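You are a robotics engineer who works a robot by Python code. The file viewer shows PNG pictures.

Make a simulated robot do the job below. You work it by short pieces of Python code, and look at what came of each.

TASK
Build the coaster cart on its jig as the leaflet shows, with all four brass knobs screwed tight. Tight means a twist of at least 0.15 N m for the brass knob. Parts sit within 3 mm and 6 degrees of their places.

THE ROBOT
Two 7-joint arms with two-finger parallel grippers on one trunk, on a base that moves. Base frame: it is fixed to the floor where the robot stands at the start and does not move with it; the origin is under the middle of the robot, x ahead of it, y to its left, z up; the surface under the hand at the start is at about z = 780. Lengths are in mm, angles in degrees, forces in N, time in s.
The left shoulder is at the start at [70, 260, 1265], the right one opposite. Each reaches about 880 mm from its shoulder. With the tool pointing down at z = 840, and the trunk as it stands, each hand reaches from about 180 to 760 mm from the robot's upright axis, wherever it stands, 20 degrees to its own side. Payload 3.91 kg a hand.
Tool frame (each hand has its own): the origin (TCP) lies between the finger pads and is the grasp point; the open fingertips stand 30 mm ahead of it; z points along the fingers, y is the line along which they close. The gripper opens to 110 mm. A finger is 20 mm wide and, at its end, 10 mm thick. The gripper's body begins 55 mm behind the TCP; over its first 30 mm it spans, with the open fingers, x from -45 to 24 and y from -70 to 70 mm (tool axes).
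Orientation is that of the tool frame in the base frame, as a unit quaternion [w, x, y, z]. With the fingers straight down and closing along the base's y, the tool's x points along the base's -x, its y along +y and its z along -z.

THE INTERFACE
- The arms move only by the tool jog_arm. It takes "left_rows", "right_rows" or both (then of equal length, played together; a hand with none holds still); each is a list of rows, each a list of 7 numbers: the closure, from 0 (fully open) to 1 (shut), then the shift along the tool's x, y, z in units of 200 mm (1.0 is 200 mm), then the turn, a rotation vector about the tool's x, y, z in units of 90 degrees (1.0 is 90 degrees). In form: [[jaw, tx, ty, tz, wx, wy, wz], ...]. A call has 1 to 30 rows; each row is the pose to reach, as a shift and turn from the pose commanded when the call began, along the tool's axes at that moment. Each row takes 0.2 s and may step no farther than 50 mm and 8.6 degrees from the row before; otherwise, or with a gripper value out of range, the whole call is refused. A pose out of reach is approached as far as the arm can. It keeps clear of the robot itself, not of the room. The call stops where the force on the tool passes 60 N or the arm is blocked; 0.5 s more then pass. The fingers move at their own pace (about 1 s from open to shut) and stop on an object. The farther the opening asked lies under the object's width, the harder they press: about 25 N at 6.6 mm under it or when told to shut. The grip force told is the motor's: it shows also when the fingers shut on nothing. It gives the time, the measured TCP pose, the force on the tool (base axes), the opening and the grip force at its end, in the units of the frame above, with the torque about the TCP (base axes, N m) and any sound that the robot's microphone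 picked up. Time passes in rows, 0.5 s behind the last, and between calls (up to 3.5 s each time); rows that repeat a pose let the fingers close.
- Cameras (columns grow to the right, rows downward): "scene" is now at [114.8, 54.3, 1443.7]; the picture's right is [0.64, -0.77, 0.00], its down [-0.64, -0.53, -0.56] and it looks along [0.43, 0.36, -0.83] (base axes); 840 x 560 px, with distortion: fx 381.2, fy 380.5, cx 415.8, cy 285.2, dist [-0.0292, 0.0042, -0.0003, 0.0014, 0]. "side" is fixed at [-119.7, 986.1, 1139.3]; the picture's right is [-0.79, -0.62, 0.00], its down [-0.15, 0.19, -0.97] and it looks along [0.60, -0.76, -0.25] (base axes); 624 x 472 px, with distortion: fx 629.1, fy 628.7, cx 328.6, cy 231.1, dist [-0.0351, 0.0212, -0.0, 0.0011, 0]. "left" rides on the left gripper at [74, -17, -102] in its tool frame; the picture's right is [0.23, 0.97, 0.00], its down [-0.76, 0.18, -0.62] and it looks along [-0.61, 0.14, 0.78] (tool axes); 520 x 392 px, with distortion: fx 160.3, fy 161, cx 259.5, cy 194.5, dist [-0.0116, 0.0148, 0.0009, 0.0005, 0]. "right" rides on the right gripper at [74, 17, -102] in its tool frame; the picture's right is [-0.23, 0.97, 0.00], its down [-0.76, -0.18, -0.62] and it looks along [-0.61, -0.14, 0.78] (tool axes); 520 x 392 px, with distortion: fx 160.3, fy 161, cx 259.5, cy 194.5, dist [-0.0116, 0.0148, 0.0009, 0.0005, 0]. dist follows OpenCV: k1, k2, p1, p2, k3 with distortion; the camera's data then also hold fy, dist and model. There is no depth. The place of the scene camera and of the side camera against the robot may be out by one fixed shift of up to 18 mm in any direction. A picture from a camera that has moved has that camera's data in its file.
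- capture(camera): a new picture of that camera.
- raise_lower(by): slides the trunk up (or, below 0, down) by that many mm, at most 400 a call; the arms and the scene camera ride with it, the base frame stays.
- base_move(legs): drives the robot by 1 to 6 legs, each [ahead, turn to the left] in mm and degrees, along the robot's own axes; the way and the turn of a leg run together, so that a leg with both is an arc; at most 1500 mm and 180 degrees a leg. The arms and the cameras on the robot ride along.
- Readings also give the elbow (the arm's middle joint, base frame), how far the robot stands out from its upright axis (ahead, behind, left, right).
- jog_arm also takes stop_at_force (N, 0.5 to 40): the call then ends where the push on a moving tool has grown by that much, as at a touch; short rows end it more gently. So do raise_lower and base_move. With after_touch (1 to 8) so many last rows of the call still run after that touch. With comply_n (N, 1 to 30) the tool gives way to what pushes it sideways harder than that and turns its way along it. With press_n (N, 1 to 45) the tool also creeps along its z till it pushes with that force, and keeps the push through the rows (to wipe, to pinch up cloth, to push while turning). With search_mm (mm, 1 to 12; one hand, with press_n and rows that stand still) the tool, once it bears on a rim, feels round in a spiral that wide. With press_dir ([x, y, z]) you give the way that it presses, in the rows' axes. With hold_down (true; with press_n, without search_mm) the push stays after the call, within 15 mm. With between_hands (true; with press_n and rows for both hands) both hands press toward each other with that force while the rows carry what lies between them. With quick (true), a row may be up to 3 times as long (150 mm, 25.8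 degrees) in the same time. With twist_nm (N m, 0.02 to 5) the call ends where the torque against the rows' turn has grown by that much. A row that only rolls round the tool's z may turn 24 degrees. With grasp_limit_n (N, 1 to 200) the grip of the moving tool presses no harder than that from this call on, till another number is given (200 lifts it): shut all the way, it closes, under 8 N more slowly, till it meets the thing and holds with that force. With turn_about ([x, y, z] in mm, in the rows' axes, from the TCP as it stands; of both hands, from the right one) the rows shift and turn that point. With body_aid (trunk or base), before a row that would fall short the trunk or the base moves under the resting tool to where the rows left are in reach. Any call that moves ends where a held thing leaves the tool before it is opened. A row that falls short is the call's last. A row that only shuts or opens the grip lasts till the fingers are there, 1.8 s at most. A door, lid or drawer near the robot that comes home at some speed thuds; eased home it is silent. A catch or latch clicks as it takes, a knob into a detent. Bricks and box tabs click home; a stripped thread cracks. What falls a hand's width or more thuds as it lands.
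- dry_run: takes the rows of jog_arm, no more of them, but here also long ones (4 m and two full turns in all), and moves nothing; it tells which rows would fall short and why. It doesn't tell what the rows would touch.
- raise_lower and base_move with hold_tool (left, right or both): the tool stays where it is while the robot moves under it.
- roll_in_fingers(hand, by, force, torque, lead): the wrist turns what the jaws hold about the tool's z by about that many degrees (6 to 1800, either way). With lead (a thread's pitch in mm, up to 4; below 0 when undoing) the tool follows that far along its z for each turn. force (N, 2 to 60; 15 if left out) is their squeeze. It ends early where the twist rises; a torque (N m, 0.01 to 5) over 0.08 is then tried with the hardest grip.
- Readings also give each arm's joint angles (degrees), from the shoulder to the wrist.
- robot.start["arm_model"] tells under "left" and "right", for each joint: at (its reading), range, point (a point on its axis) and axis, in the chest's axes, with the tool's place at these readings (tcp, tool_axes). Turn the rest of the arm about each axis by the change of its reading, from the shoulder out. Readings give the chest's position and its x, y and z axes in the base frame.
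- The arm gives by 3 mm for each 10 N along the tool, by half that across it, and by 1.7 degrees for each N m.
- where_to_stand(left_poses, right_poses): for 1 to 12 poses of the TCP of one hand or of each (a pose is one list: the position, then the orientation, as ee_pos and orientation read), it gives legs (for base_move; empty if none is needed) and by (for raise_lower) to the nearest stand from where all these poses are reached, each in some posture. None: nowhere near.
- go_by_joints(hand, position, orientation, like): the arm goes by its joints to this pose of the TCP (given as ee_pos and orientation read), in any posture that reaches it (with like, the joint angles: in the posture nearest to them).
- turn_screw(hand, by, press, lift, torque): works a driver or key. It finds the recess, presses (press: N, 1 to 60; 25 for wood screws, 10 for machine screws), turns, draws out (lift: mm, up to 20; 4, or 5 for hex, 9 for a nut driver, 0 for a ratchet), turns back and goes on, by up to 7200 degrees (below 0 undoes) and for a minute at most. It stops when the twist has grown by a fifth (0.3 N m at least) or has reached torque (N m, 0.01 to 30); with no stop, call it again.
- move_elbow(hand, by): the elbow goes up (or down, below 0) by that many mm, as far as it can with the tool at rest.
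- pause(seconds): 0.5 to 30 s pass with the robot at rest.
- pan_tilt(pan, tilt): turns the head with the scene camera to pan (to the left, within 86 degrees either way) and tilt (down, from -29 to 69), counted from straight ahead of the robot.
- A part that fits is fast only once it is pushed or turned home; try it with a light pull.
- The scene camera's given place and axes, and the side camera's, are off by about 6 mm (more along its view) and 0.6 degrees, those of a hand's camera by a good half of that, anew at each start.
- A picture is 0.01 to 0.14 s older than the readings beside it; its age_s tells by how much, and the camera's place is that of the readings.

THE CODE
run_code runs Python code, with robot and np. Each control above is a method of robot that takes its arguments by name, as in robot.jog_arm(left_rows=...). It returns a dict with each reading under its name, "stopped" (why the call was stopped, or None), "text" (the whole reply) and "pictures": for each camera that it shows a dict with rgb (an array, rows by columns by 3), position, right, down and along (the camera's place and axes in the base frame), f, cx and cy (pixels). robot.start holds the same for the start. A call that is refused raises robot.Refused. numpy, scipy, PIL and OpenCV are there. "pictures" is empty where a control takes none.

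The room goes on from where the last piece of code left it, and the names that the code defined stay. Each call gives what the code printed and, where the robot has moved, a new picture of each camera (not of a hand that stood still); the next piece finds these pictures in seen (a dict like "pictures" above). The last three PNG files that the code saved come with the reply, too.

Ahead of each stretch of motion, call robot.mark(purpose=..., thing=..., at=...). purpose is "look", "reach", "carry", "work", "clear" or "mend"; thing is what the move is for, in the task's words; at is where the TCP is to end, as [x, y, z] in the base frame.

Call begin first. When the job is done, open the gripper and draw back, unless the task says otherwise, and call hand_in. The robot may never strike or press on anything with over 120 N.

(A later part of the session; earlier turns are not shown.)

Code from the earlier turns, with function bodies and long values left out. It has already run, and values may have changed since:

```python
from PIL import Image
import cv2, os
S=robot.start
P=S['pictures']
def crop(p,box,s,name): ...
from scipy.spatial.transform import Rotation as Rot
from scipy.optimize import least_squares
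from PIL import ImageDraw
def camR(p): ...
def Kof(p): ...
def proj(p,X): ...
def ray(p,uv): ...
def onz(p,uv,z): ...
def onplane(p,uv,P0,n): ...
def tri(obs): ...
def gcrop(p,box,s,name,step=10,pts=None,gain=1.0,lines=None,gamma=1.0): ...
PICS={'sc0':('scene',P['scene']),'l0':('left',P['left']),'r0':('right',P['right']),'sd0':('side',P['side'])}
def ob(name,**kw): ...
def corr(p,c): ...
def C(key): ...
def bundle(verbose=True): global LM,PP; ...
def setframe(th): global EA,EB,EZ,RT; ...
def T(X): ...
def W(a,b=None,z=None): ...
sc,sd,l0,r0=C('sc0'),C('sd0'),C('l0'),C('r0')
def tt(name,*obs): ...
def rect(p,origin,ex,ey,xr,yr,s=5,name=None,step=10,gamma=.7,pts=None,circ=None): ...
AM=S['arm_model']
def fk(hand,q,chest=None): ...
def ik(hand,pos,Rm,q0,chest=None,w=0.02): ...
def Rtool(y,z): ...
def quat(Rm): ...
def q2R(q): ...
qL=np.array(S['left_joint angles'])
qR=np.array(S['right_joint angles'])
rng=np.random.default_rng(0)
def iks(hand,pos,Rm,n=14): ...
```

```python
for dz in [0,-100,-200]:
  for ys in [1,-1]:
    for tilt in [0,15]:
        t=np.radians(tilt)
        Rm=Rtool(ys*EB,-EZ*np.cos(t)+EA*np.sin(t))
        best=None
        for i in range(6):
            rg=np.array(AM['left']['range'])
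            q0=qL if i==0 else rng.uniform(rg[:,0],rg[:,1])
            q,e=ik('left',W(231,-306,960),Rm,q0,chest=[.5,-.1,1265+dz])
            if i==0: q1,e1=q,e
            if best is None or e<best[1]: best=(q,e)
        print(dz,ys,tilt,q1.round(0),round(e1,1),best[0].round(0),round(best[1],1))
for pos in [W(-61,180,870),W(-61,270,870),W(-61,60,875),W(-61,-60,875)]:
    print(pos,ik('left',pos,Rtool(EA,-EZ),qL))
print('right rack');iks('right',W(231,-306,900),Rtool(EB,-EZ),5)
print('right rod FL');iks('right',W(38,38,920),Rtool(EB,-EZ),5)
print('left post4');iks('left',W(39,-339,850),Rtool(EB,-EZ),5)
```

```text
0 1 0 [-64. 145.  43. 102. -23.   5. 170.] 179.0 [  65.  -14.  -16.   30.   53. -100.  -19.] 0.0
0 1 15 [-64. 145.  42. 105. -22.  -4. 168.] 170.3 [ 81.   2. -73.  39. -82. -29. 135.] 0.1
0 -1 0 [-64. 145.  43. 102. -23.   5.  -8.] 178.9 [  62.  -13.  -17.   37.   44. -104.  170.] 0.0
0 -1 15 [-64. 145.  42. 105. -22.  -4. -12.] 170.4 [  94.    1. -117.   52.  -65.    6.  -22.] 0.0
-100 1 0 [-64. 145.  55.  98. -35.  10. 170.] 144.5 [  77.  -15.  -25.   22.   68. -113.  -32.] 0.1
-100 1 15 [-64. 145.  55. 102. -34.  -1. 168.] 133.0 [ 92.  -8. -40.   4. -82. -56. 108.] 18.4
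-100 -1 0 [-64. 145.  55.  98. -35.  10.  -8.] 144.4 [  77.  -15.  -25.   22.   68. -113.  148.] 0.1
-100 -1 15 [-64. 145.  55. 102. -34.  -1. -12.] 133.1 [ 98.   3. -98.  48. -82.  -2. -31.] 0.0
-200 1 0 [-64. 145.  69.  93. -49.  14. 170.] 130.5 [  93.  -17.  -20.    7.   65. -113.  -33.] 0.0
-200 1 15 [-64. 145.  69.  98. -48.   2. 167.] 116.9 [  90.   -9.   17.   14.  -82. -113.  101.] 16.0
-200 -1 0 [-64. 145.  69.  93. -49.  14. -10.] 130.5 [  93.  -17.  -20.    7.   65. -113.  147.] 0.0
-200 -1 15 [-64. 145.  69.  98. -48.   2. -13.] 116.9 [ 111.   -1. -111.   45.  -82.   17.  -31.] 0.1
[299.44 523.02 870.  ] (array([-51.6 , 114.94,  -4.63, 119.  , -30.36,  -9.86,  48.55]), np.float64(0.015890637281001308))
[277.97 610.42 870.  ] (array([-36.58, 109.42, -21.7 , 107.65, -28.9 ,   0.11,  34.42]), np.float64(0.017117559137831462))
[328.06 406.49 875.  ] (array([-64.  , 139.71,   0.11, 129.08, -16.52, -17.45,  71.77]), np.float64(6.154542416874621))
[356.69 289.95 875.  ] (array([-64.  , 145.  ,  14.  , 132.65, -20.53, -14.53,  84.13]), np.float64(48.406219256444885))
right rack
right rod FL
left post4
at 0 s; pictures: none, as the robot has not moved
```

```python
def fkN(hand,Q):
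    m=AM[hand];n=len(Q);R=np.tile(np.eye(3),(n,1,1));t=np.zeros((n,3));pts=[];axs=[]
    for i in range(7):
        p=np.array(m['point'][i]);ax=np.array(m['axis'][i]);ax=ax/np.linalg.norm(ax)
        pts.append(R@p+t);axs.append(R@ax)
        Ri=Rot.from_rotvec(np.radians(Q[:,i]-m['at'][i])[:,None]*ax).as_matrix()
        t=t+np.einsum('nij,nj->ni',R,p-Ri@p);R=R@Ri
    return R@np.array(m['tcp'])+t,R@np.array(m['tool_axes']).T,np.stack(pts,1),np.stack(axs,1)
def ikN(hand,pos,Rm,Q0=None,n=150,base=(0,0,0),dz=0,it=80,mg=3):
    rg=np.array(AM[hand]['range'])
    Rb=Rot.from_euler('z',base[2],degrees=True).as_matrix();c=np.array([base[0]+.5,base[1],1265.2+dz])
    pos=Rb.T@(np.array(pos)-c);Rm=Rb.T@Rm
    Q=rng.uniform(rg[:,0],rg[:,1],(n,7)) if Q0 is None else np.atleast_2d(np.array(Q0,float)).copy()
    for k in range(it):
        p,R,pts,axs=fkN(hand,Q)
        e=np.concatenate([pos-p,Rot.from_matrix(Rm@R.transpose(0,2,1)).as_rotvec()*250],1)
        J=np.concatenate([np.cross(axs,p[:,None]-pts),axs*250],2).transpose(0,2,1)
        def st(J): return (J.transpose(0,2,1)@np.linalg.solve(J@J.transpose(0,2,1)+100*np.eye(6),e[...,None]))[...,0]
        d=st(J)
        blk=((Q<=rg[:,0]+mg+1e-6)&(d<0))|((Q>=rg[:,1]-mg-1e-6)&(d>0))
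        d=np.degrees(st(J*(~blk)[:,None,:]));d*=np.minimum(1,20/(np.abs(d).max(1)+1e-9))[:,None]
        Q=np.clip(Q+d,rg[:,0]+mg,rg[:,1]-mg)
    err=np.linalg.norm(e,axis=1)
    return Q,err,pts@Rb.T+c
def survey(label,hand,pos,Rm,show=3,**kw):
    Q,err,pts=ikN(hand,pos,Rm,**kw);rg=np.array(AM[hand]['range'])
    ok=err<.5;Q=Q[ok];pts=pts[ok]
    if not len(Q): print(label,hand,'none',err.min().round(0));return
    mg=np.minimum(Q-rg[:,0],rg[:,1]-Q)[:,:6].min(1);o=np.argsort(-mg)
    print(label,hand,len(Q),' | '.join(f'{Q[i].round(0).astype(int)} m{mg[i]:.0f} e{pts[i,3].round(0).astype(int)}' for i in o[:show]))
Dn=-EZ
KP={'wheel2':(W(-61,270,870),Rtool(EA,Dn)),'notchL':(W(-61,60,875),Rtool(EA,Dn)),'notchR':(W(-61,-60,875),Rtool(EA,Dn)),
'rack':(W(231,-306,895),Rtool(EB,Dn)),'rackup':(W(231,-306,950),Rtool(EB,Dn)),'ring':(W(231,-236,925),Rtool(EB,Dn)),'level':(W(-59,0,856),Rtool(EZ,EA)),'levelup':(W(-59,0,930),Rtool(EZ,EA)),
'post4':(W(39,-339,850),Rtool(EB,Dn)),'post1':(W(39,-194,850),Rtool(EB,Dn)),'FL':(W(38,38,980),Rtool(EB,Dn)),'NR':(W(-38,-38,930),Rtool(EB,Dn))}
for h in['left','right']:
    for k,(p,Rm) in KP.items(): survey(k,h,p,Rm,show=2)
```

```text
wheel2 left 71 [-19  99 -25 107 -46  -3  29] m37 e[ 112  636 1299] | [-22 100 -23 107 -44  -3  29] m37 e[ 118  634 1306]
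notchL left 48 [  86   68 -118  128  -65  -20   70] m16 e[ 238  599 1240] | [  88   67 -120  128  -64  -20   70] m16 e[ 240  599 1243]
notchR left 23 [  88   44 -121  130  -65  -21   96] m14 e[ 360  503 1239] | [  89   43 -123  130  -64  -21   96] m14 e[ 363  501 1244]
rack left 31 [ 66  -6  -7  20 -44 -84  67] m17 e[ 425  214 1139] | [ 63  -7  -5  25 -41 -88  63] m16 e[ 419  212 1124]
rackup left 35 [ 71  -6  -2  19 -58 -90  79] m17 e[ 436  218 1172] | [ 73  -6  -5  15 -59 -86  80] m13 e[ 438  218 1183]
ring left 65 [  91    1 -128   37  -66   30  145] m18 e[ 449  245 1250] | [  62   -2   10   32  -70 -101   81] m14 e[ 420  251 1117]
level left 79 [-31  26 -29 114  52   6 -75] m30 e[-88 411 955] | [-33  24 -26 115  49   7 -76] m29 e[-96 400 954]
levelup left 68 [-26  37 -45 130  69  -3 -85] m14 e[-49 472 974] | [-28  36 -41 130  66  -3 -85] m14 e[-59 464 973]
post4 left 14 [  93   -4 -132   82  -49    9 -169] m15 e[ 447  213 1264] | [  93   -4 -132   82  -49    9 -169] m15 e[ 447  213 1264]
post1 left none 7.0
FL left 37 [ 112   59 -126  118  -69    2  160] m15 e[ 280  570 1329] | [-54 132  25 119 -48   5 163] m12 e[ 299  532 1399]
NR left none 17.0
wheel2 right none 345.0
notchL right none 195.0
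notchR right none 111.0
rack right none 90.0
rackup right none 84.0
ring right none 121.0
level right none 144.0
levelup right none 140.0
post4 right 55 [  80  -11 -107   60  -72   -1  149] m12 e[ 429 -159 1191] | [  82  -12 -112   62  -68    2  152] m11 e[ 430 -157 1202]
post1 right none 55.0
FL right none 204.0
NR right none 132.0
at 0 s; pictures: none, as the robot has not moved
```

```python
import copy,time
def bestm(hand,pos,Rm,**kw):
    Q,err,pts=ikN(hand,pos,Rm,n=40,it=40,**kw);rg=np.array(AM[hand]['range'])
    ok=err<1
    if not ok.any(): return -int(err.min())
    Q=Q[ok];return int(np.minimum(Q-rg[:,0],rg[:,1]-Q)[:,:6].min(1).max())
AM0=copy.deepcopy(AM)
AM=copy.deepcopy(AM0)
for h in AM: AM[h]['range'][6]=[-400,400]
print(list(KP))
t0=time.time()
for (a,b,hd,dz) in [(-476.5,-256.5,0,0),(-476.5,-256.5,0,100),(-476.5,-256.5,0,-100),(-430,-256,0,0),(-430,-300,0,0),(-430,-256,14,0),(-430,-150,14,0),(-430,-50,14,0),(-430,-256,30,0),(-430,-256,-15,0)]:
    bw=W(a,b,0)
    for h in['left','right']:
        print((a,b,hd,dz),h,[bestm(h,p,Rm,base=(bw[0],bw[1],hd),dz=dz) for k,(p,Rm) in KP.items()])
AM=AM0
print(time.time()-t0)
```

```text
['wheel2', 'notchL', 'notchR', 'rack', 'rackup', 'ring', 'level', 'levelup', 'post4', 'post1', 'FL', 'NR']
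(-476.5, -256.5, 0, 0) left [37, 15, 12, 13, 10, 13, 28, 13, 11, 18, 12, 11]
(-476.5, -256.5, 0, 0) right [-355, -196, -110, -89, -83, -125, -141, -135, 12, -57, -228, -131]
(-476.5, -256.5, 0, 100) left [40, 29, 22, -11, 13, 22, 27, 31, 20, 26, 19, 12]
(-476.5, -256.5, 0, 100) right [-353, -179, -102, -111, -97, -137, -140, -140, 8, -59, -218, -130]
(-476.5, -256.5, 0, -100) left [28, 6, 4, 4, 7, 7, 8, -32, 23, 20, 11, 5]
(-476.5, -256.5, 0, -100) right [-369, -210, -113, -80, -78, -136, -122, -129, 9, -42, -205, -132]
(-430, -256, 0, 0) left [31, 7, 5, 12, 18, 19, 26, 11, 22, 22, 14, 3]
(-430, -256, 0, 0) right [-332, -178, -95, -64, -60, -101, -116, -112, 14, -31, -191, -126]
(-430, -300, 0, 0) left [37, 10, 5, 16, 20, 13, 21, 12, 17, 24, 17, 3]
(-430, -300, 0, 0) right [-385, -213, -126, -88, -84, -124, -156, -137, 9, -59, -235, -160]
(-430, -256, 14, 0) left [20, 15, 17, -26, -29, 5, 30, 14, 6, 22, 16, 6]
(-430, -256, 14, 0) right [-297, -133, -42, 10, 6, 4, -90, -86, 21, 11, -116, -59]
(-430, -150, 14, 0) left [17, 8, 23, -97, -92, -51, 33, 17, -59, 12, 20, 18]
(-430, -150, 14, 0) right [-210, -52, 6, 20, 16, 10, -18, -13, 16, 23, -40, 3]
(-430, -50, 14, 0) left [15, 19, 5, -168, -141, -114, 23, 23, -135, -18, 24, 13]
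(-430, -50, 14, 0) right [-136, 4, 15, 10, 14, 19, 13, 13, 25, 20, 8, 13]
(-430, -256, 30, 0) left [22, 23, 8, -125, -139, -93, 35, 21, -55, 10, 20, 22]
(-430, -256, 30, 0) right [-223, -50, 8, 19, 20, 20, -64, -64, 23, 21, -30, 6]
(-430, -256, -15, 0) left [30, 3, -24, 15, 12, 10, 12, 11, 23, 17, 6, -35]
(-430, -256, -15, 0) right [-386, -218, -138, -134, -131, -172, -157, -118, -20, -107, -267, -180]
11.493853330612183
at 0 s; pictures: none, as the robot has not moved
```

```python
from scipy.spatial.transform import Slerp
ST=dict(S);JAW={'left':0.,'right':0.}
def upd(r):
    for k,v in r.items():
        if k not in('pictures',): ST[k]=v
    return r
def pose(hand='left'): return np.array(ST[hand+'_ee_pos'],float),q2R(ST[hand+'_orientation'])
def jw(width): return float(np.clip(1-width/110,0,1))
def torow(p0,R0,p,Rm,j):
    return [float(j)]+[float(x) for x in R0.T@(np.array(p)-p0)/200]+[float(x) for x in np.degrees(Rot.from_matrix(R0.T@Rm).as_rotvec())/90]
def plan(hand,wps,jaw=None,v=38,w=7,n=None,blend=25,jspan=(0,.8),ease=True):
    p0,R0=pose(hand)
    ps=[p0]+[np.array(x[0],float) for x in wps];Rs=[R0]
    for x in wps: Rs.append(x[1] if x[1] is not None else Rs[-1])
    dur=[max(np.linalg.norm(ps[i+1]-ps[i])/v,np.degrees(Rot.from_matrix(Rs[i].T@Rs[i+1]).magnitude())/w,1e-3) for i in range(len(wps))]
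    ts=np.concatenate([[0],np.cumsum(dur)]);sl=Slerp(ts,Rot.from_matrix(np.array(Rs)));ps=np.array(ps)
    def at(t):
        h=min(blend/v,t,ts[-1]-t)
        tt_=np.clip(t+np.linspace(-h,h,9),0,ts[-1])
        return np.array([np.interp(tt_,ts,ps[:,k]).mean() for k in range(3)]),sl(tt_).mean().as_matrix()
    if n is None: n=int(np.ceil(ts[-1]))+(2 if ease else 0)
    sp=np.ones(n)
    if ease and n>=3:
        sp[0]=.45;sp[-1]=.3
        if n>=5: sp[1]=.85;sp[-2]=.65
    tk=np.cumsum(sp)/sp.sum()*ts[-1]
    j0=JAW[hand];j1=j0 if jaw is None else jaw
    out=[]
    for i,t in enumerate(tk):
        p,Rm=at(min(t,ts[-1]));f=np.clip(((i+1)/n-jspan[0])/(jspan[1]-jspan[0]),0,1)
        out.append((p,Rm,j0+(j1-j0)*f))
    return out
def rowsof(hand,pl):
    p0,R0=pose(hand);return [torow(p0,R0,*x) for x in pl]
def show(r,hand='left'):
    p,Rm=pose(hand)
    print('stop',r['stopped'],'| T',T(p),'w',ST[hand+'_gripper_width'],'gf',ST[hand+'_grasp_force'],'F',np.array(ST[hand+'_ft_force'])@RT.T,'M',np.array(ST[hand+'_wrist_torque'])@RT.T,'q',ST[hand+'_joint angles'],'chest z',ST['chest position'][2],'t',ST['clock'])
    print('   axes(cart) x',RT@Rm[:,0]*100,'y',RT@Rm[:,1]*100,'z',RT@Rm[:,2]*100)
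def run(hand,pl,verbose=False,**kw):
    r=upd(robot.jog_arm(**{hand+'_rows':rowsof(hand,pl)},**kw));JAW[hand]=pl[-1][2]
    show(r,hand)
    if verbose: print(r['text'])
    return r
def go(hand,wps,jaw=None,pk={},**kw): return run(hand,plan(hand,wps,jaw,**pk),**kw)
def dry(hand,wps):
    p0,R0=pose(hand)
    r=robot.dry_run(**{hand+'_rows':[torow(p0,R0,p,Rm,JAW[hand]) for p,Rm in wps]});print(r['text']);return r
RW=Rtool(EA,Dn)
dry('left',[(W(-61,180,930),RW),(W(-61,180,862),RW),(W(-61,180,970),RW),(W(-61,-60,970),RW),(W(-61,-60,870),RW),(W(-61,-60,970),RW),(W(-61,270,940),RW),(W(-61,270,862),RW),(W(-61,270,940),RW),(W(-61,60,940),RW),(W(-61,60,870),RW)])
```

```text
left hand would fall short: row 5, 6 (row 5: joint 1, 2 at its end (1 is at the shoulder); short by 67.0 mm and 0.0 degrees; another posture of the arm reaches the last pose; with body_aid the robot looks for a place from which the rows are in reach)
at 0 s; pictures: scene, side
```

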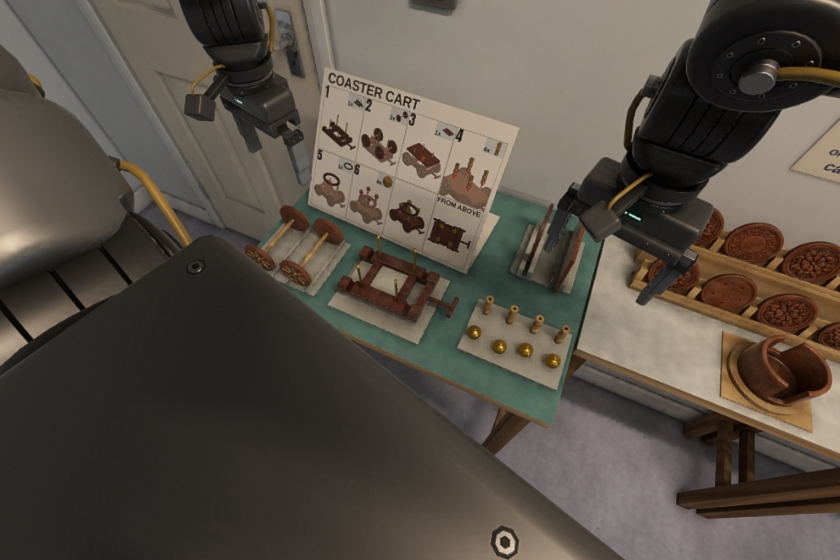

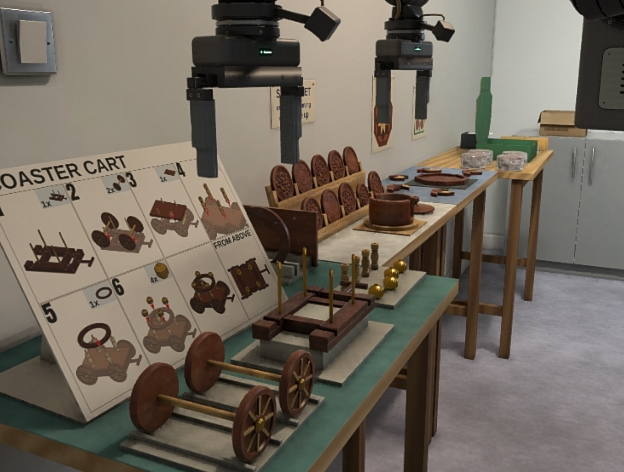

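```python
def fam(hand,pos,Rm,dz=0,n=300):
    Q,err,pts=ikN(hand,pos,Rm,n=n,dz=dz);ok=err<.5;Q=Q[ok];pts=pts[ok];o=np.argsort(Q[:,0])
    last=None
    for i in o:
        if last is None or np.abs(Q[i]-last).max()>8:
            print(Q[i].round(0),pts[i,3].round(0));last=Q[i]
fam('left',W(-61,180,940),RW)
print();fam('left',W(-61,-60,970),RW)
print();fam('left',W(-61,-60,870),RW)
def jpath(hand,q0,q1,n=11):
    for s in np.linspace(0,1,n):
        p,Rm,pts=fk(hand,np.array(q0)*(1-s)+np.array(q1)*s,ST['chest position']);print(round(s,2),T(p),'z',RT@Rm[:,2],'elbow',pts[3])
```

```text
[-63.  91.  49. 124. -78.  -8.  48.] [ 103.  638. 1259.]
[-54.  91.  39. 124. -78.  -8.  48.] [ 104.  638. 1260.]
[-49. 144. -35. 126.   6.  -3.  56.] [ 311.  496. 1439.]
[-48.  91.  33. 124. -77.  -8.  48.] [ 104.  638. 1261.]
[-46. 140. -31. 126.   0.  -3.  55.] [ 292.  514. 1441.]
[-42.  91.  27. 124. -77.  -8.  48.] [ 104.  638. 1262.]
[-38. 129. -23. 126. -19.  -4.  53.] [ 232.  562. 1428.]
[-35.  91.  20. 124. -77.  -8.  48.] [ 105.  638. 1263.]
[-33. 121. -18. 125. -32.  -4.  52.] [ 197.  589. 1407.]
[-28.  92.  13. 124. -76.  -8.  48.] [ 105.  638. 1267.]
[-28. 113. -12. 125. -44.  -5.  50.] [ 164.  611. 1376.]
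[-24. 105.  -7. 125. -56.  -6.  49.] [ 138.  626. 1341.]
[-23.  93.   5. 124. -73.  -7.  48.] [ 108.  637. 1276.]
[-22. 101.  -4. 125. -62.  -6.  49.] [ 126.  632. 1319.]
[-22.  94.   3. 124. -72.  -7.  48.] [ 110.  637. 1281.]
[  2.  88. -14. 124. -81.  -8.  47.] [ 101.  638. 1249.]
[ 13.  89. -26. 124. -80.  -8.  47.] [ 102.  638. 1253.]
[ 22.  89. -36. 124. -79.  -8.  48.] [ 102.  638. 1254.]
[ 34.  89. -47. 124. -79.  -8.  48.] [ 102.  638. 1255.]
[ 45.  90. -59. 124. -79.  -8.  48.] [ 103.  638. 1256.]
[ 54.  90. -68. 124. -79.  -8.  48.] [ 103.  638. 1256.]
[ 64.  90. -78. 124. -78.  -8.  48.] [ 103.  638. 1257.]
[ 74.  90. -88. 124. -78.  -8.  48.] [ 103.  638. 1257.]
[  86.   90. -100.  124.  -78.   -8.   48.] [ 103.  638. 1258.]
[ 88.   8. 102. 124.  81.  -8.  62.] [ 440.  342. 1247.]
[  92.   90. -106.  124.  -78.   -8.   48.] [ 103.  638. 1258.]
[ 92.   9. 106. 124.  75.  -7.  62.] [ 439.  348. 1271.]
[ 100.   90. -114.  124.  -78.   -8.   48.] [ 103.  638. 1258.]
[101.  12. 115. 125.  61.  -6.  61.] [ 430.  367. 1322.]
[ 103.   90. -117.  124.  -78.   -8.   48.] [ 103.  638. 1258.]
[106.  15. 120. 125.  54.  -5.  60.] [ 421.  381. 1347.]
[111.  18. 125. 125.  45.  -5.  59.] [ 406.  399. 1374.]
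[ 112.   90. -126.  124.  -78.   -8.   48.] [ 103.  638. 1259.]
[112.  19. 127. 125.  42.  -5.  59.] [ 401.  405. 1381.]
[ 113.   90. -128.  124.  -78.   -8.   48.] [ 103.  638. 1259.]
[114.  20. 128. 125.  40.  -5.  59.] [ 397.  410. 1387.]
[ 115.   89. -129.  124.  -78.   -8.   48.] [ 103.  638. 1259.]
[116.  21. 130. 125.  36.  -4.  59.] [ 389.  418. 1396.]
[ 117.   89. -131.  124.  -78.   -8.   48.] [ 103.  638. 1259.]
[120.  25. 135. 125.  28.  -4.  58.] [ 370.  439. 1414.]
[ 124.   89. -139.  124.  -78.   -8.   48.] [ 104.  638. 1260.]
[126.  31. 141. 126.  15.  -4.  56.] [ 337.  472. 1432.]
[ 127.   89. -142.  124.  -78.   -8.   48.] [ 104.  638. 1260.]
[127.  32. 142. 126.  14.  -4.  56.] [ 332.  477. 1434.]
[ 129.   89. -143.  124.  -78.   -8.   48.] [ 104.  638. 1260.]
[129.  34. 143. 126.  11.  -4.  56.] [ 324.  484. 1437.]
[ 129.   89. -143.  124.  -78.   -8.   48.] [ 104.  638. 1260.]
[129.  34. 144. 126.  10.  -3.  56.] [ 322.  486. 1437.]
[ 129.   89. -144.  124.  -78.   -8.   48.] [ 104.  638. 1260.]

[-63. 144.  38. 139. -51. -10. 103.] [ 363.  469. 1387.]
[  94.   48. -104.  140.  -81.   -7.  106.] [ 347.  520. 1277.]
[ 102.   46. -116.  140.  -72.   -8.  105.] [ 351.  511. 1311.]
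[ 107.   43. -125.  140.  -66.   -8.  105.] [ 355.  501. 1336.]
[ 114.   39. -136.  140.  -56.   -9.  104.] [ 359.  483. 1368.]
[ 118.   35. -144.  139.  -49.  -10.  103.] [ 364.  464. 1393.]

[ 72.  48. -98. 129. -81. -22.  94.] [ 334.  518. 1177.]
[  79.   47. -107.  129.  -75.  -22.   95.] [ 344.  515. 1201.]
[  85.   45. -116.  129.  -68.  -22.   95.] [ 355.  507. 1224.]
[  90.   43. -125.  129.  -62.  -22.   95.] [ 365.  498. 1245.]
[  94.   40. -133.  129.  -55.  -21.   95.] [ 376.  485. 1267.]
[  99.   36. -142.  130.  -47.  -21.   96.] [ 388.  465. 1292.]
at 0 s; pictures: none, as the robot has not moved
```

```python
for q1 in ([92,90,-106,124,-78,-8,48],[64,90,-78,124,-78,-8,48]):
    jpath('left',qL,q1);print()
```

```text
0.0 [ -11.62  178.04 1083.07] z [-0.  0. -1.] elbow [ 141.76  572.42 1468.46]
0.1 [ -30.26  212.49 1078.21] z [ 0.03  0.   -1.  ] elbow [ 102.61  587.51 1454.17]
0.2 [ -49.8   235.55 1064.78] z [ 0.05 -0.01 -1.  ] elbow [  70.24  600.71 1432.28]
0.3 [ -67.18  247.36 1045.04] z [ 0.05 -0.02 -1.  ] elbow [  46.14  611.94 1404.96]
0.4 [ -80.36  249.06 1021.89] z [ 0.05 -0.05 -1.  ] elbow [  31.15  621.18 1374.65]
0.5 [-88.37 242.62 998.28] z [ 0.04 -0.07 -1.  ] elbow [  25.45  628.44 1343.89]
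0.6 [-91.09 230.6  976.76] z [ 0.02 -0.09 -1.  ] elbow [  28.56  633.77 1315.13]
0.7 [-88.95 215.86 959.23] z [ 0.01 -0.09 -1.  ] elbow [  39.4   637.26 1290.6 ]
0.8 [-82.64 201.24 946.92] z [ 0.   -0.08 -1.  ] elbow [  56.36  639.04 1272.11]
0.9 [-72.84 189.27 940.51] z [-0.   -0.05 -1.  ] elbow [  77.44  639.26 1260.98]
1.0 [-60.18 182.01 940.42] z [ 0.01 -0.   -1.  ] elbow [ 100.44  638.08 1257.96]

0.0 [ -11.62  178.04 1083.07] z [-0.  0. -1.] elbow [ 141.76  572.42 1468.46]
0.1 [ -25.76  204.51 1076.07] z [ 0.02  0.   -1.  ] elbow [ 112.32  586.75 1453.57]
0.2 [ -40.36  223.41 1063.79] z [ 0.04  0.   -1.  ] elbow [  87.67  599.42 1433.99]
0.3 [ -53.79  234.79 1047.47] z [ 0.04 -0.01 -1.  ] elbow [  68.59  610.38 1410.86]
0.4 [ -64.83  239.13 1028.63] z [ 0.04 -0.02 -1.  ] elbow [  55.6   619.57 1385.46]
0.5 [ -72.72  237.31 1008.88] z [ 0.03 -0.03 -1.  ] elbow [  48.95  626.98 1359.12]
0.6 [-77.08 230.52 989.7 ] z [ 0.02 -0.04 -1.  ] elbow [  48.6   632.62 1333.2 ]
0.7 [-77.84 220.13 972.39] z [ 0.01 -0.05 -1.  ] elbow [  54.25  636.5  1308.99]
0.8 [-75.12 207.64 957.95] z [ 0.01 -0.04 -1.  ] elbow [  65.33  638.67 1287.72]
0.9 [-69.15 194.49 947.12] z [ 0.   -0.03 -1.  ] elbow [  81.05  639.17 1270.42]
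1.0 [-60.18 182.01 940.42] z [ 0.01 -0.   -1.  ] elbow [ 100.44  638.08 1257.96]
at 0 s; pictures: none, as the robot has not moved
```

```python
robot.mark(purpose='reach',thing='first axle with wheels',at=list(W(-61,180,862)))
r=upd(robot.go_by_joints(hand='left',position=list(W(-61,180,945)),orientation=quat(RW),like=[92,90,-106,124,-78,-8,48]))
print(r['text']);show(r)
```

```text
clock: 3.7
left_ee_pos: [299.4, 523.0, 945.0]
left_orientation: [0.002, 0.617, 0.787, -0.001]
left_ft_force: [-0.3, 0.2, -0.6]
left_wrist_torque: [-0.01, -0.04, 0.02]
left_gripper_width: 109.9
left_grasp_force: 0.0
left_joint angles: [68.5, 89.8, -81.1, 124.6, -79.4, -7.1, 47.8]
left_elbow: [99.0, 637.6, 1256.9]
right_ee_pos: [452.1, 64.6, 1099.5]
right_orientation: [0.0, 0.001, 1.0, -0.001]
right_ft_force: [0.4, 0.5, 0.1]
right_wrist_torque: [0.04, -0.01, 0.0]
right_gripper_width: 109.9
right_grasp_force: 0.1
right_joint angles: [113.0, -8.9, -100.7, 90.4, -75.4, 22.6, -169.9]
right_elbow: [410.3, -169.3, 1401.8]
trunk travel left (down, up): [-775.0, 165.0]
robot x, y, heading: [-0.8, 0.1, -0.3]
stands out: [498.0, 284.0, 708.0, 325.0]
chest position: [0.5, -0.2, 1264.8]
chest axes: [[1.0, 0.0, -0.0002], [0.0, 1.0, -0.0002], [0.0002, 0.0002, 1.0]]
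head pan, tilt: [39.8, 56.1]
stop None | T [-61.04 179.99 945.  ] w 109.9 gf 0.0 F [-0.24  0.27 -0.6 ] M [-0.02 -0.04  0.02] q [68.5, 89.8, -81.1, 124.6, -79.4, -7.1, 47.8] chest z 1264.8 t 3.7
   axes(cart) x [ -0.01 100.    -0.44] y [100.     0.01   0.09] z [   0.09   -0.44 -100.  ]
at 4 s; pictures: scene, left, side
```

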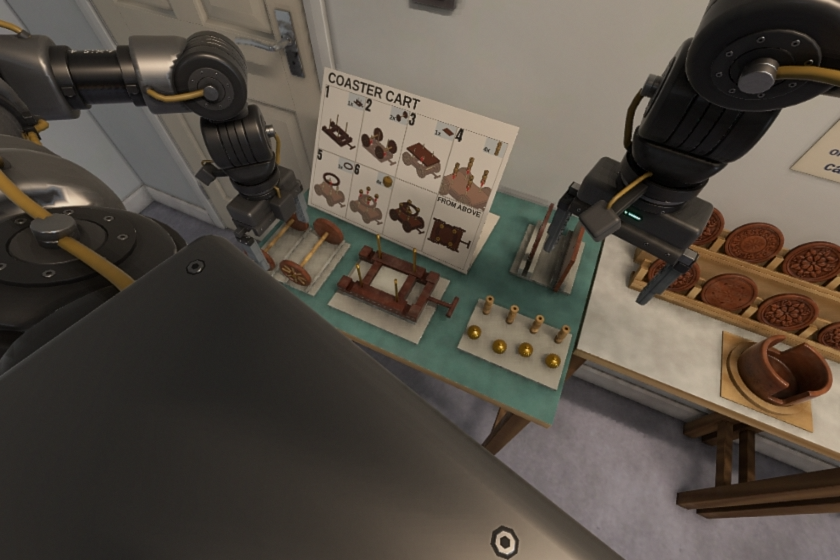

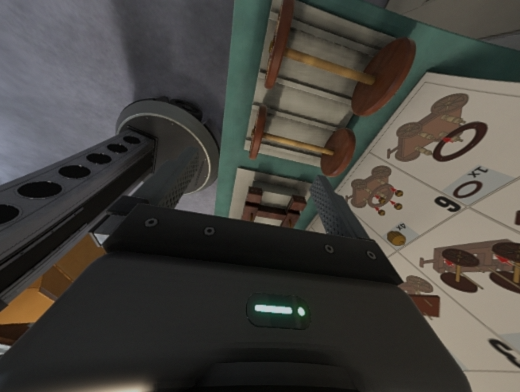

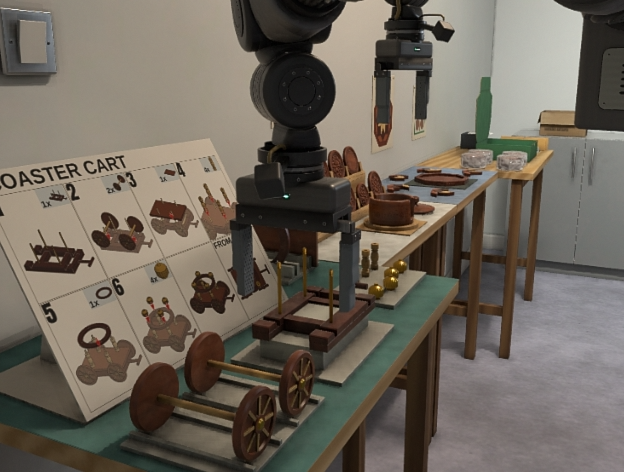

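```python
POSES={}
def keep(key,cam):
    PICS[key]=(cam,seen[cam]);POSES[key]=pose('left')
keep('l1','left');keep('sd1','side');keep('sc1','scene')
pts=[LM[n] for n in LM]
gcrop(C('l1'),(220,0,420,130),6.5,'a.png',pts=pts,gamma=.8)
gcrop(C('l1'),(220,95,370,235),8,'b.png',pts=pts,gamma=.8)
def fingerpts(p,Rm,w):
    return [p+Rm@np.array([x,s*(w/2+t),30]) for s in(1,-1) for x in(-10,10) for t in (0,10)]
gcrop(C('sd1'),(220,190,380,330),8,'c.png',pts=fingerpts(*pose(),109.9),gamma=.7)
```

```text
at 4 s; pictures: a.png, b.png, c.png
```

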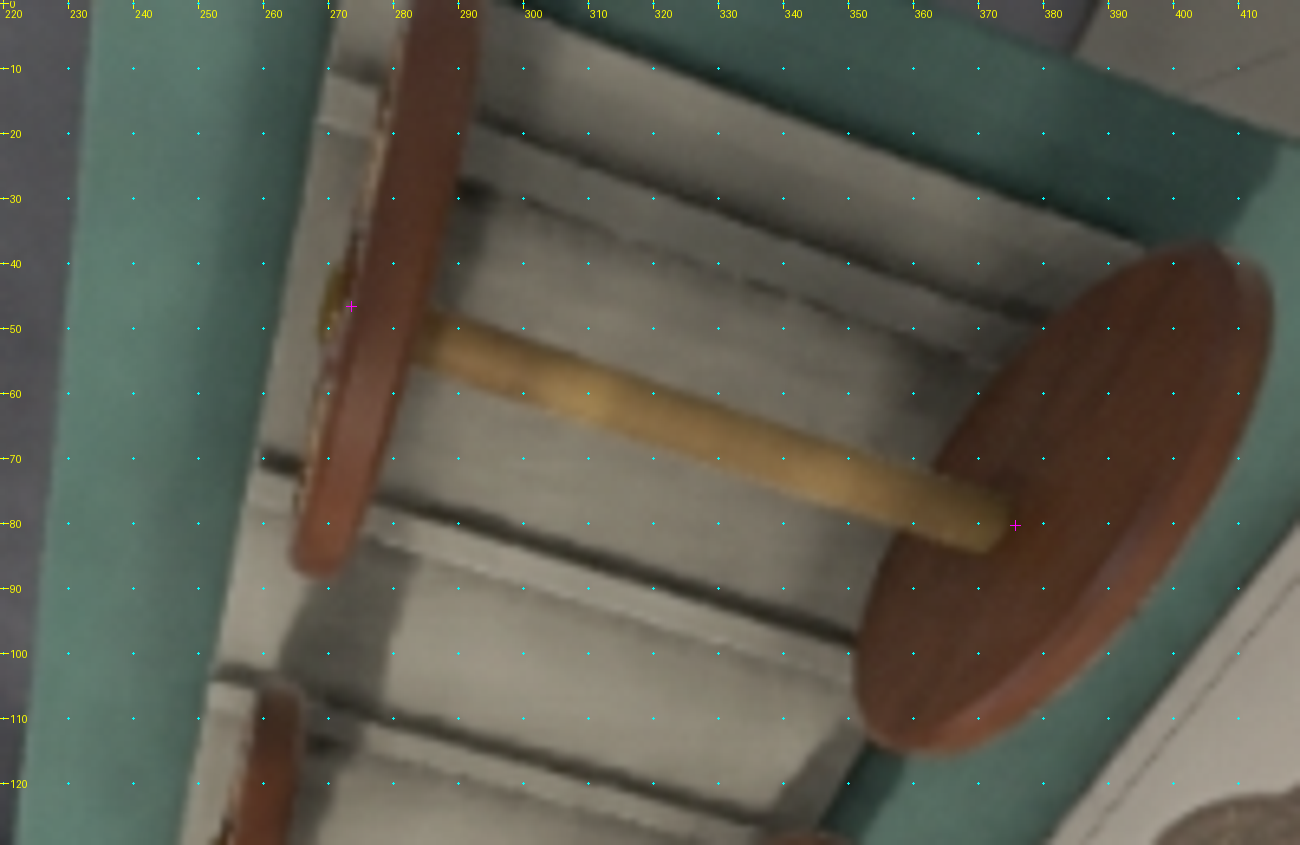

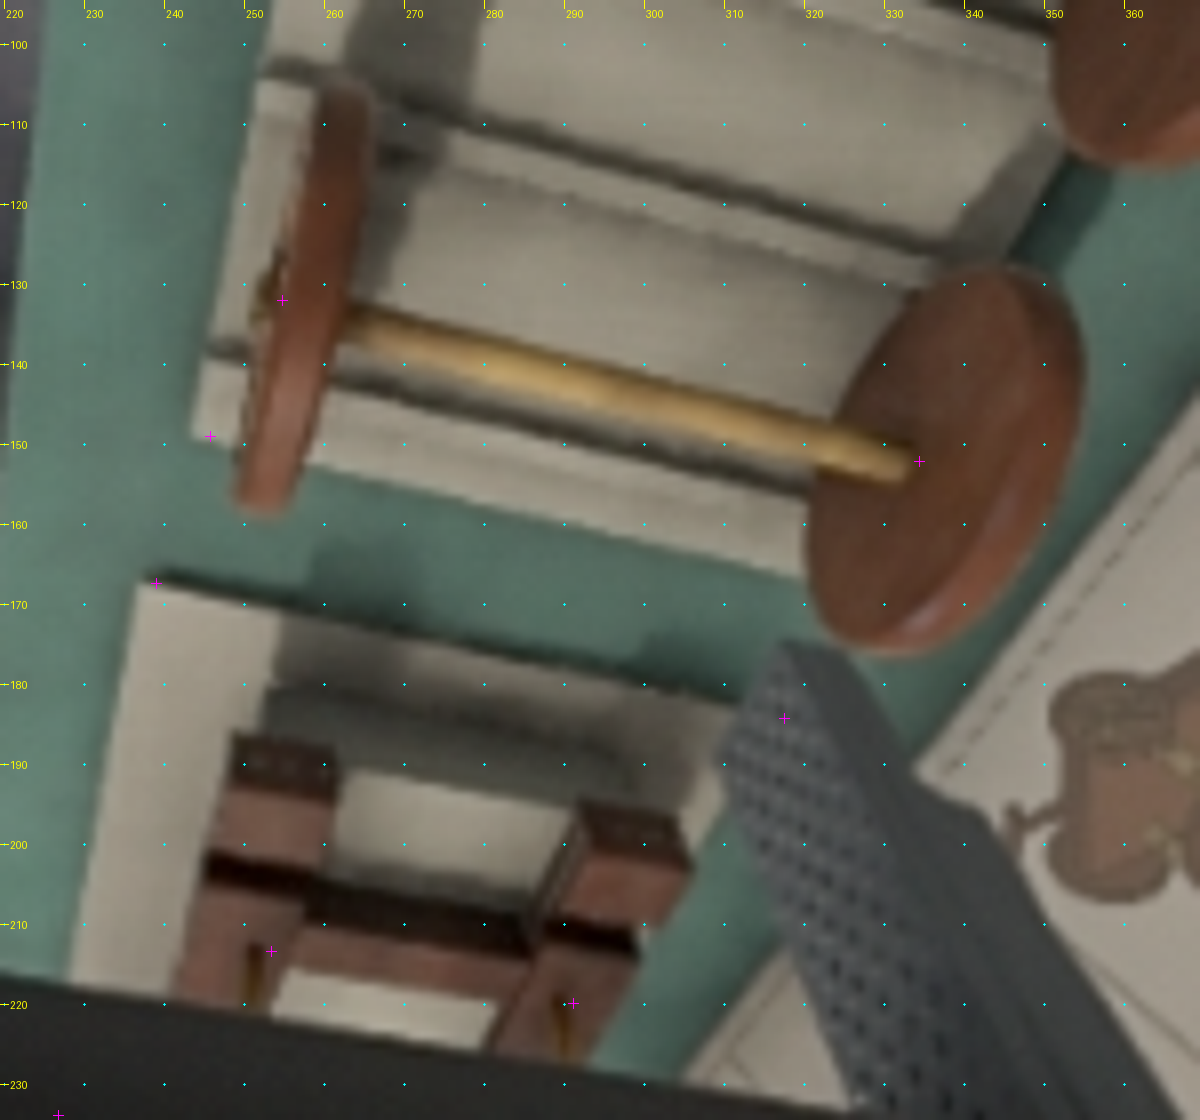

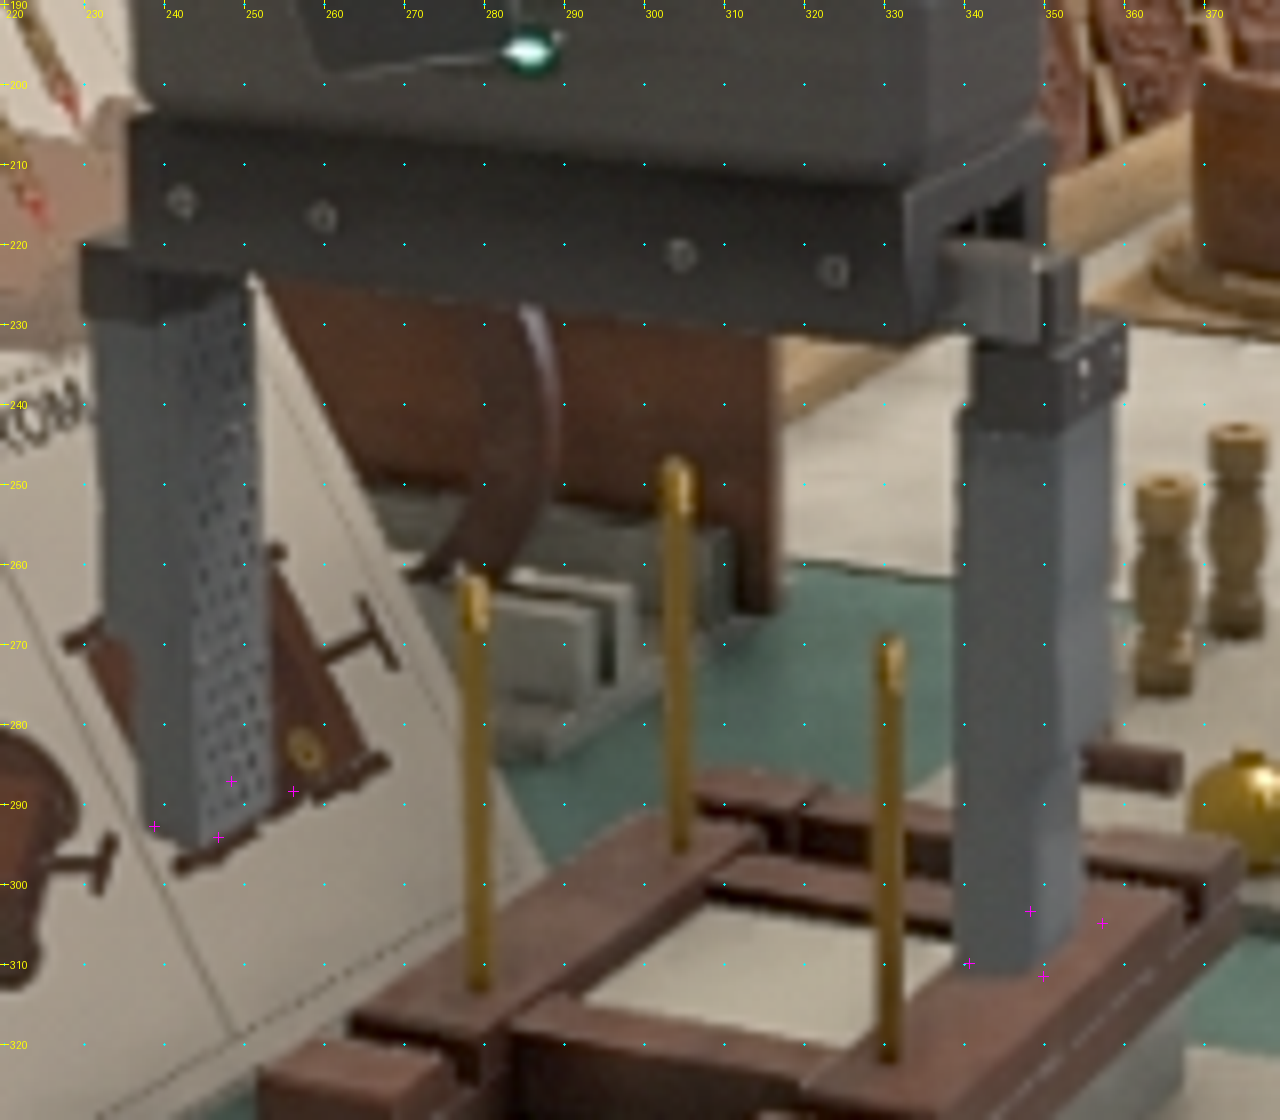

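```python
gcrop(C('l0'),(135,135,235,245),10,'a.png',pts=fingerpts(np.array(S['left_ee_pos']),q2R(S['left_orientation']),109.9),gamma=.6)
gcrop(C('l1'),(295,165,395,275),10,'b.png',pts=fingerpts(*pose(),109.9),gamma=.6)
gcrop(C('sd0'),(180,55,320,190),8,'c.png',pts=fingerpts(np.array(S['left_ee_pos']),q2R(S['left_orientation']),109.9),gamma=.6)
```

```text
at 4 s; pictures: a.png, b.png, c.png
```

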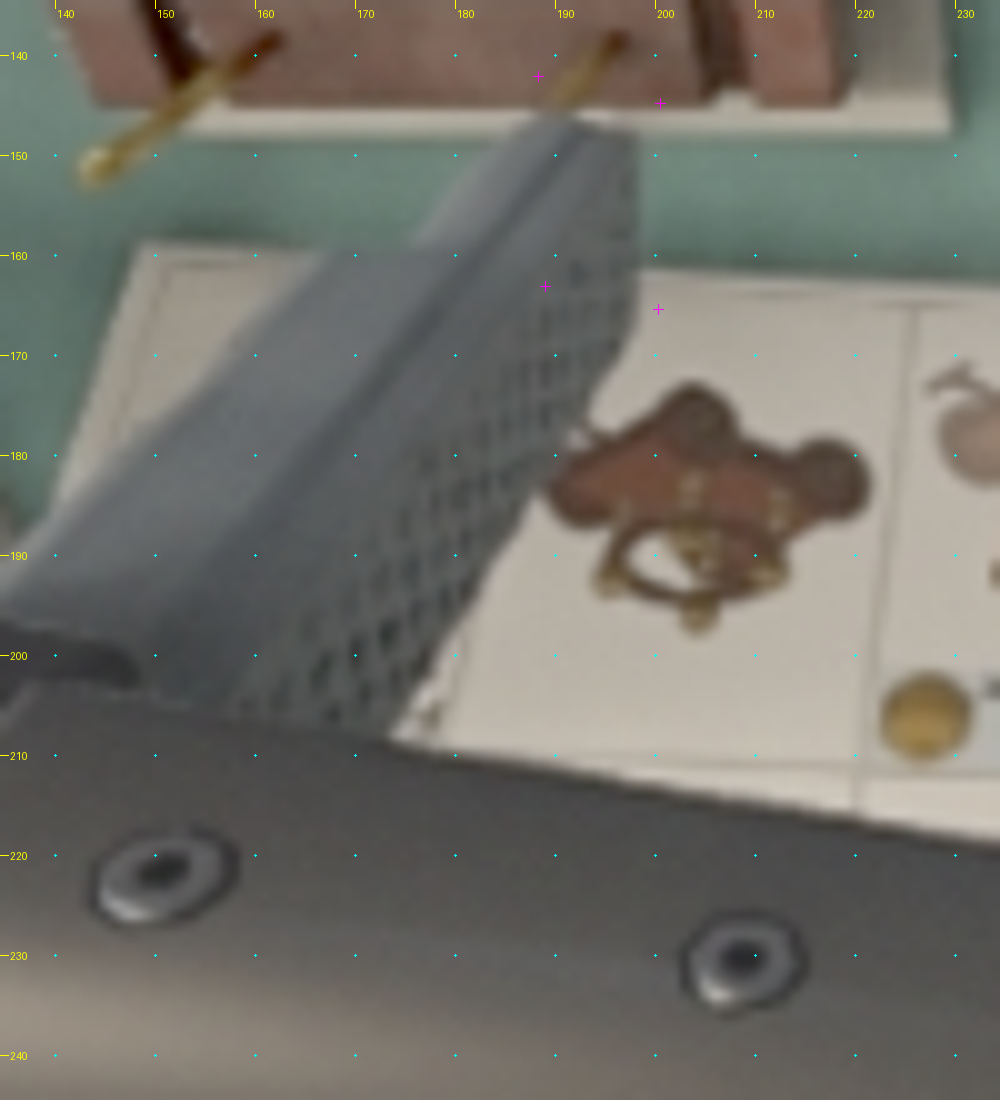

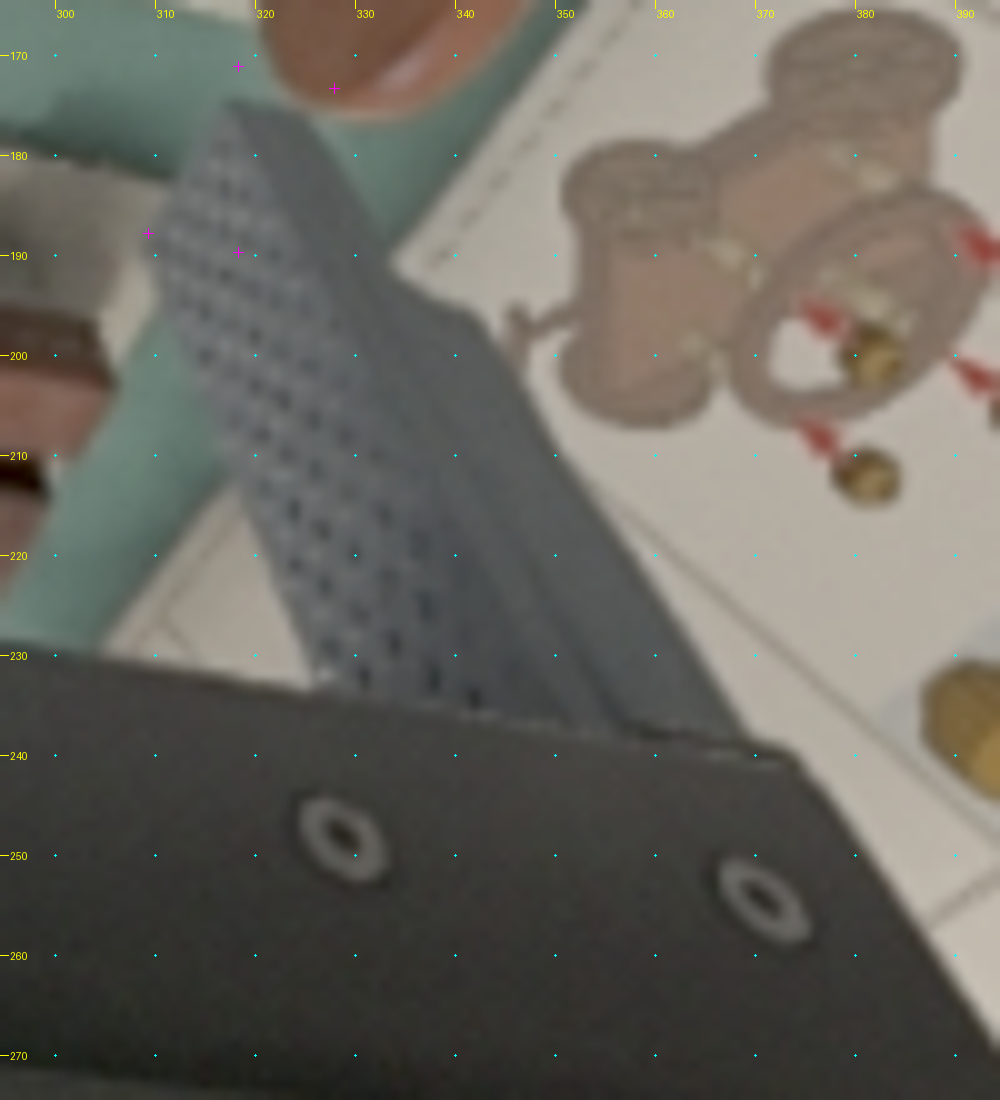

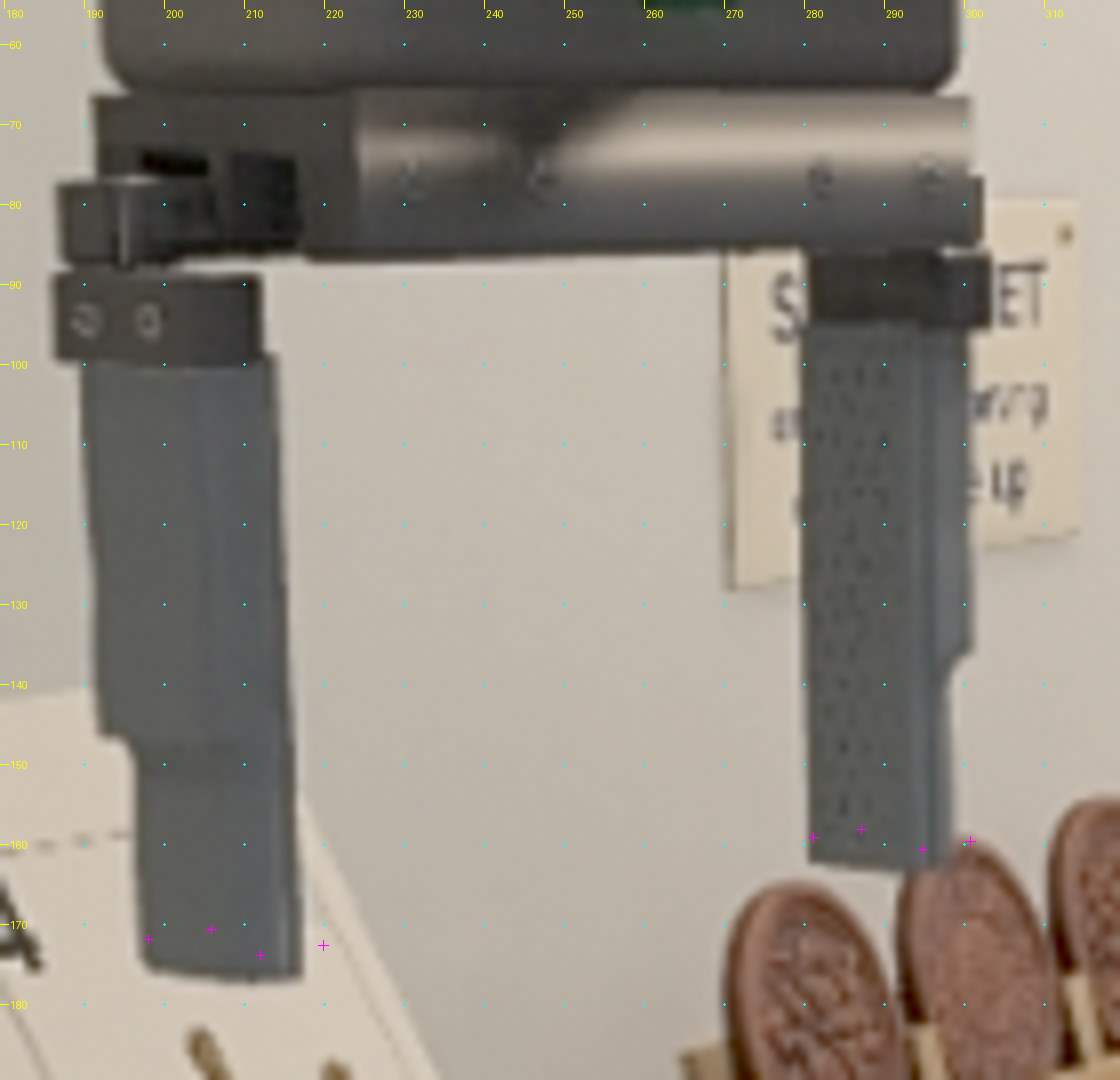

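```python
POSES['l0']=POSES['sd0']=POSES['sc0']=(np.array(S['left_ee_pos']),q2R(S['left_orientation']))
for k in['l0','l1']:
    p,Rm=POSES[k];c=PICS[k][1];print(k,Rm.T@(c['position']-p),(camR(c)@Rm).ravel()*100)
p,Rm=np.array(S['right_ee_pos']),q2R(S['right_orientation']);c=P['right'];print(Rm.T@(c['position']-p),(camR(c)@Rm).ravel()*100)
ob('a2F',l1=(372.3,80.8));ob('a1F',l1=(331.6,152.3));ob('a2N',l1=(270.5,46.3));ob('a1N',l1=(252.5,131.5));ob('ANR',l1=(243.3,149.2));ob('JNL',l1=(236.7,167.4));ob('NLb',l1=(251.3,213.3));ob('FLb',l1=(289.3,219.5))
for k in ['left','side','scene']:
    q=robot.capture(camera=k);q=q['pictures'][k];print(k,q['position'],q['along']*100,seen[k]['position'],seen[k]['along']*100)
```

```text
l0 [  72.94  -18.15 -101.1 ] [ 22.37  97.47   0.   -76.2   17.49 -62.35 -60.77  13.95  78.18]
l1 [  72.25  -16.64 -101.03] [ 22.6   97.41  -0.06 -76.33  17.67 -62.15 -60.53  14.09  78.34]
[  74.03   14.35 -102.23] [-22.61  97.41  -0.12 -76.19 -17.76 -62.29 -60.69 -14.    78.23]
left [ 265.8  589.6 1045.7] [ 28.28 -55.73 -78.07] [ 265.8  589.6 1045.7] [ 28.28 -55.73 -78.07]
side [-119.7  986.1 1139.3] [ 59.73 -76.3  -24.7 ] [-119.7  986.1 1139.3] [ 59.73 -76.3  -24.7 ]
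scene [ 114.9   54.2 1443.3] [ 42.78  35.64 -83.06] [ 114.9   54.2 1443.3] [ 42.78  35.64 -83.06]
at 4 s; pictures: none, as the robot has not moved
```

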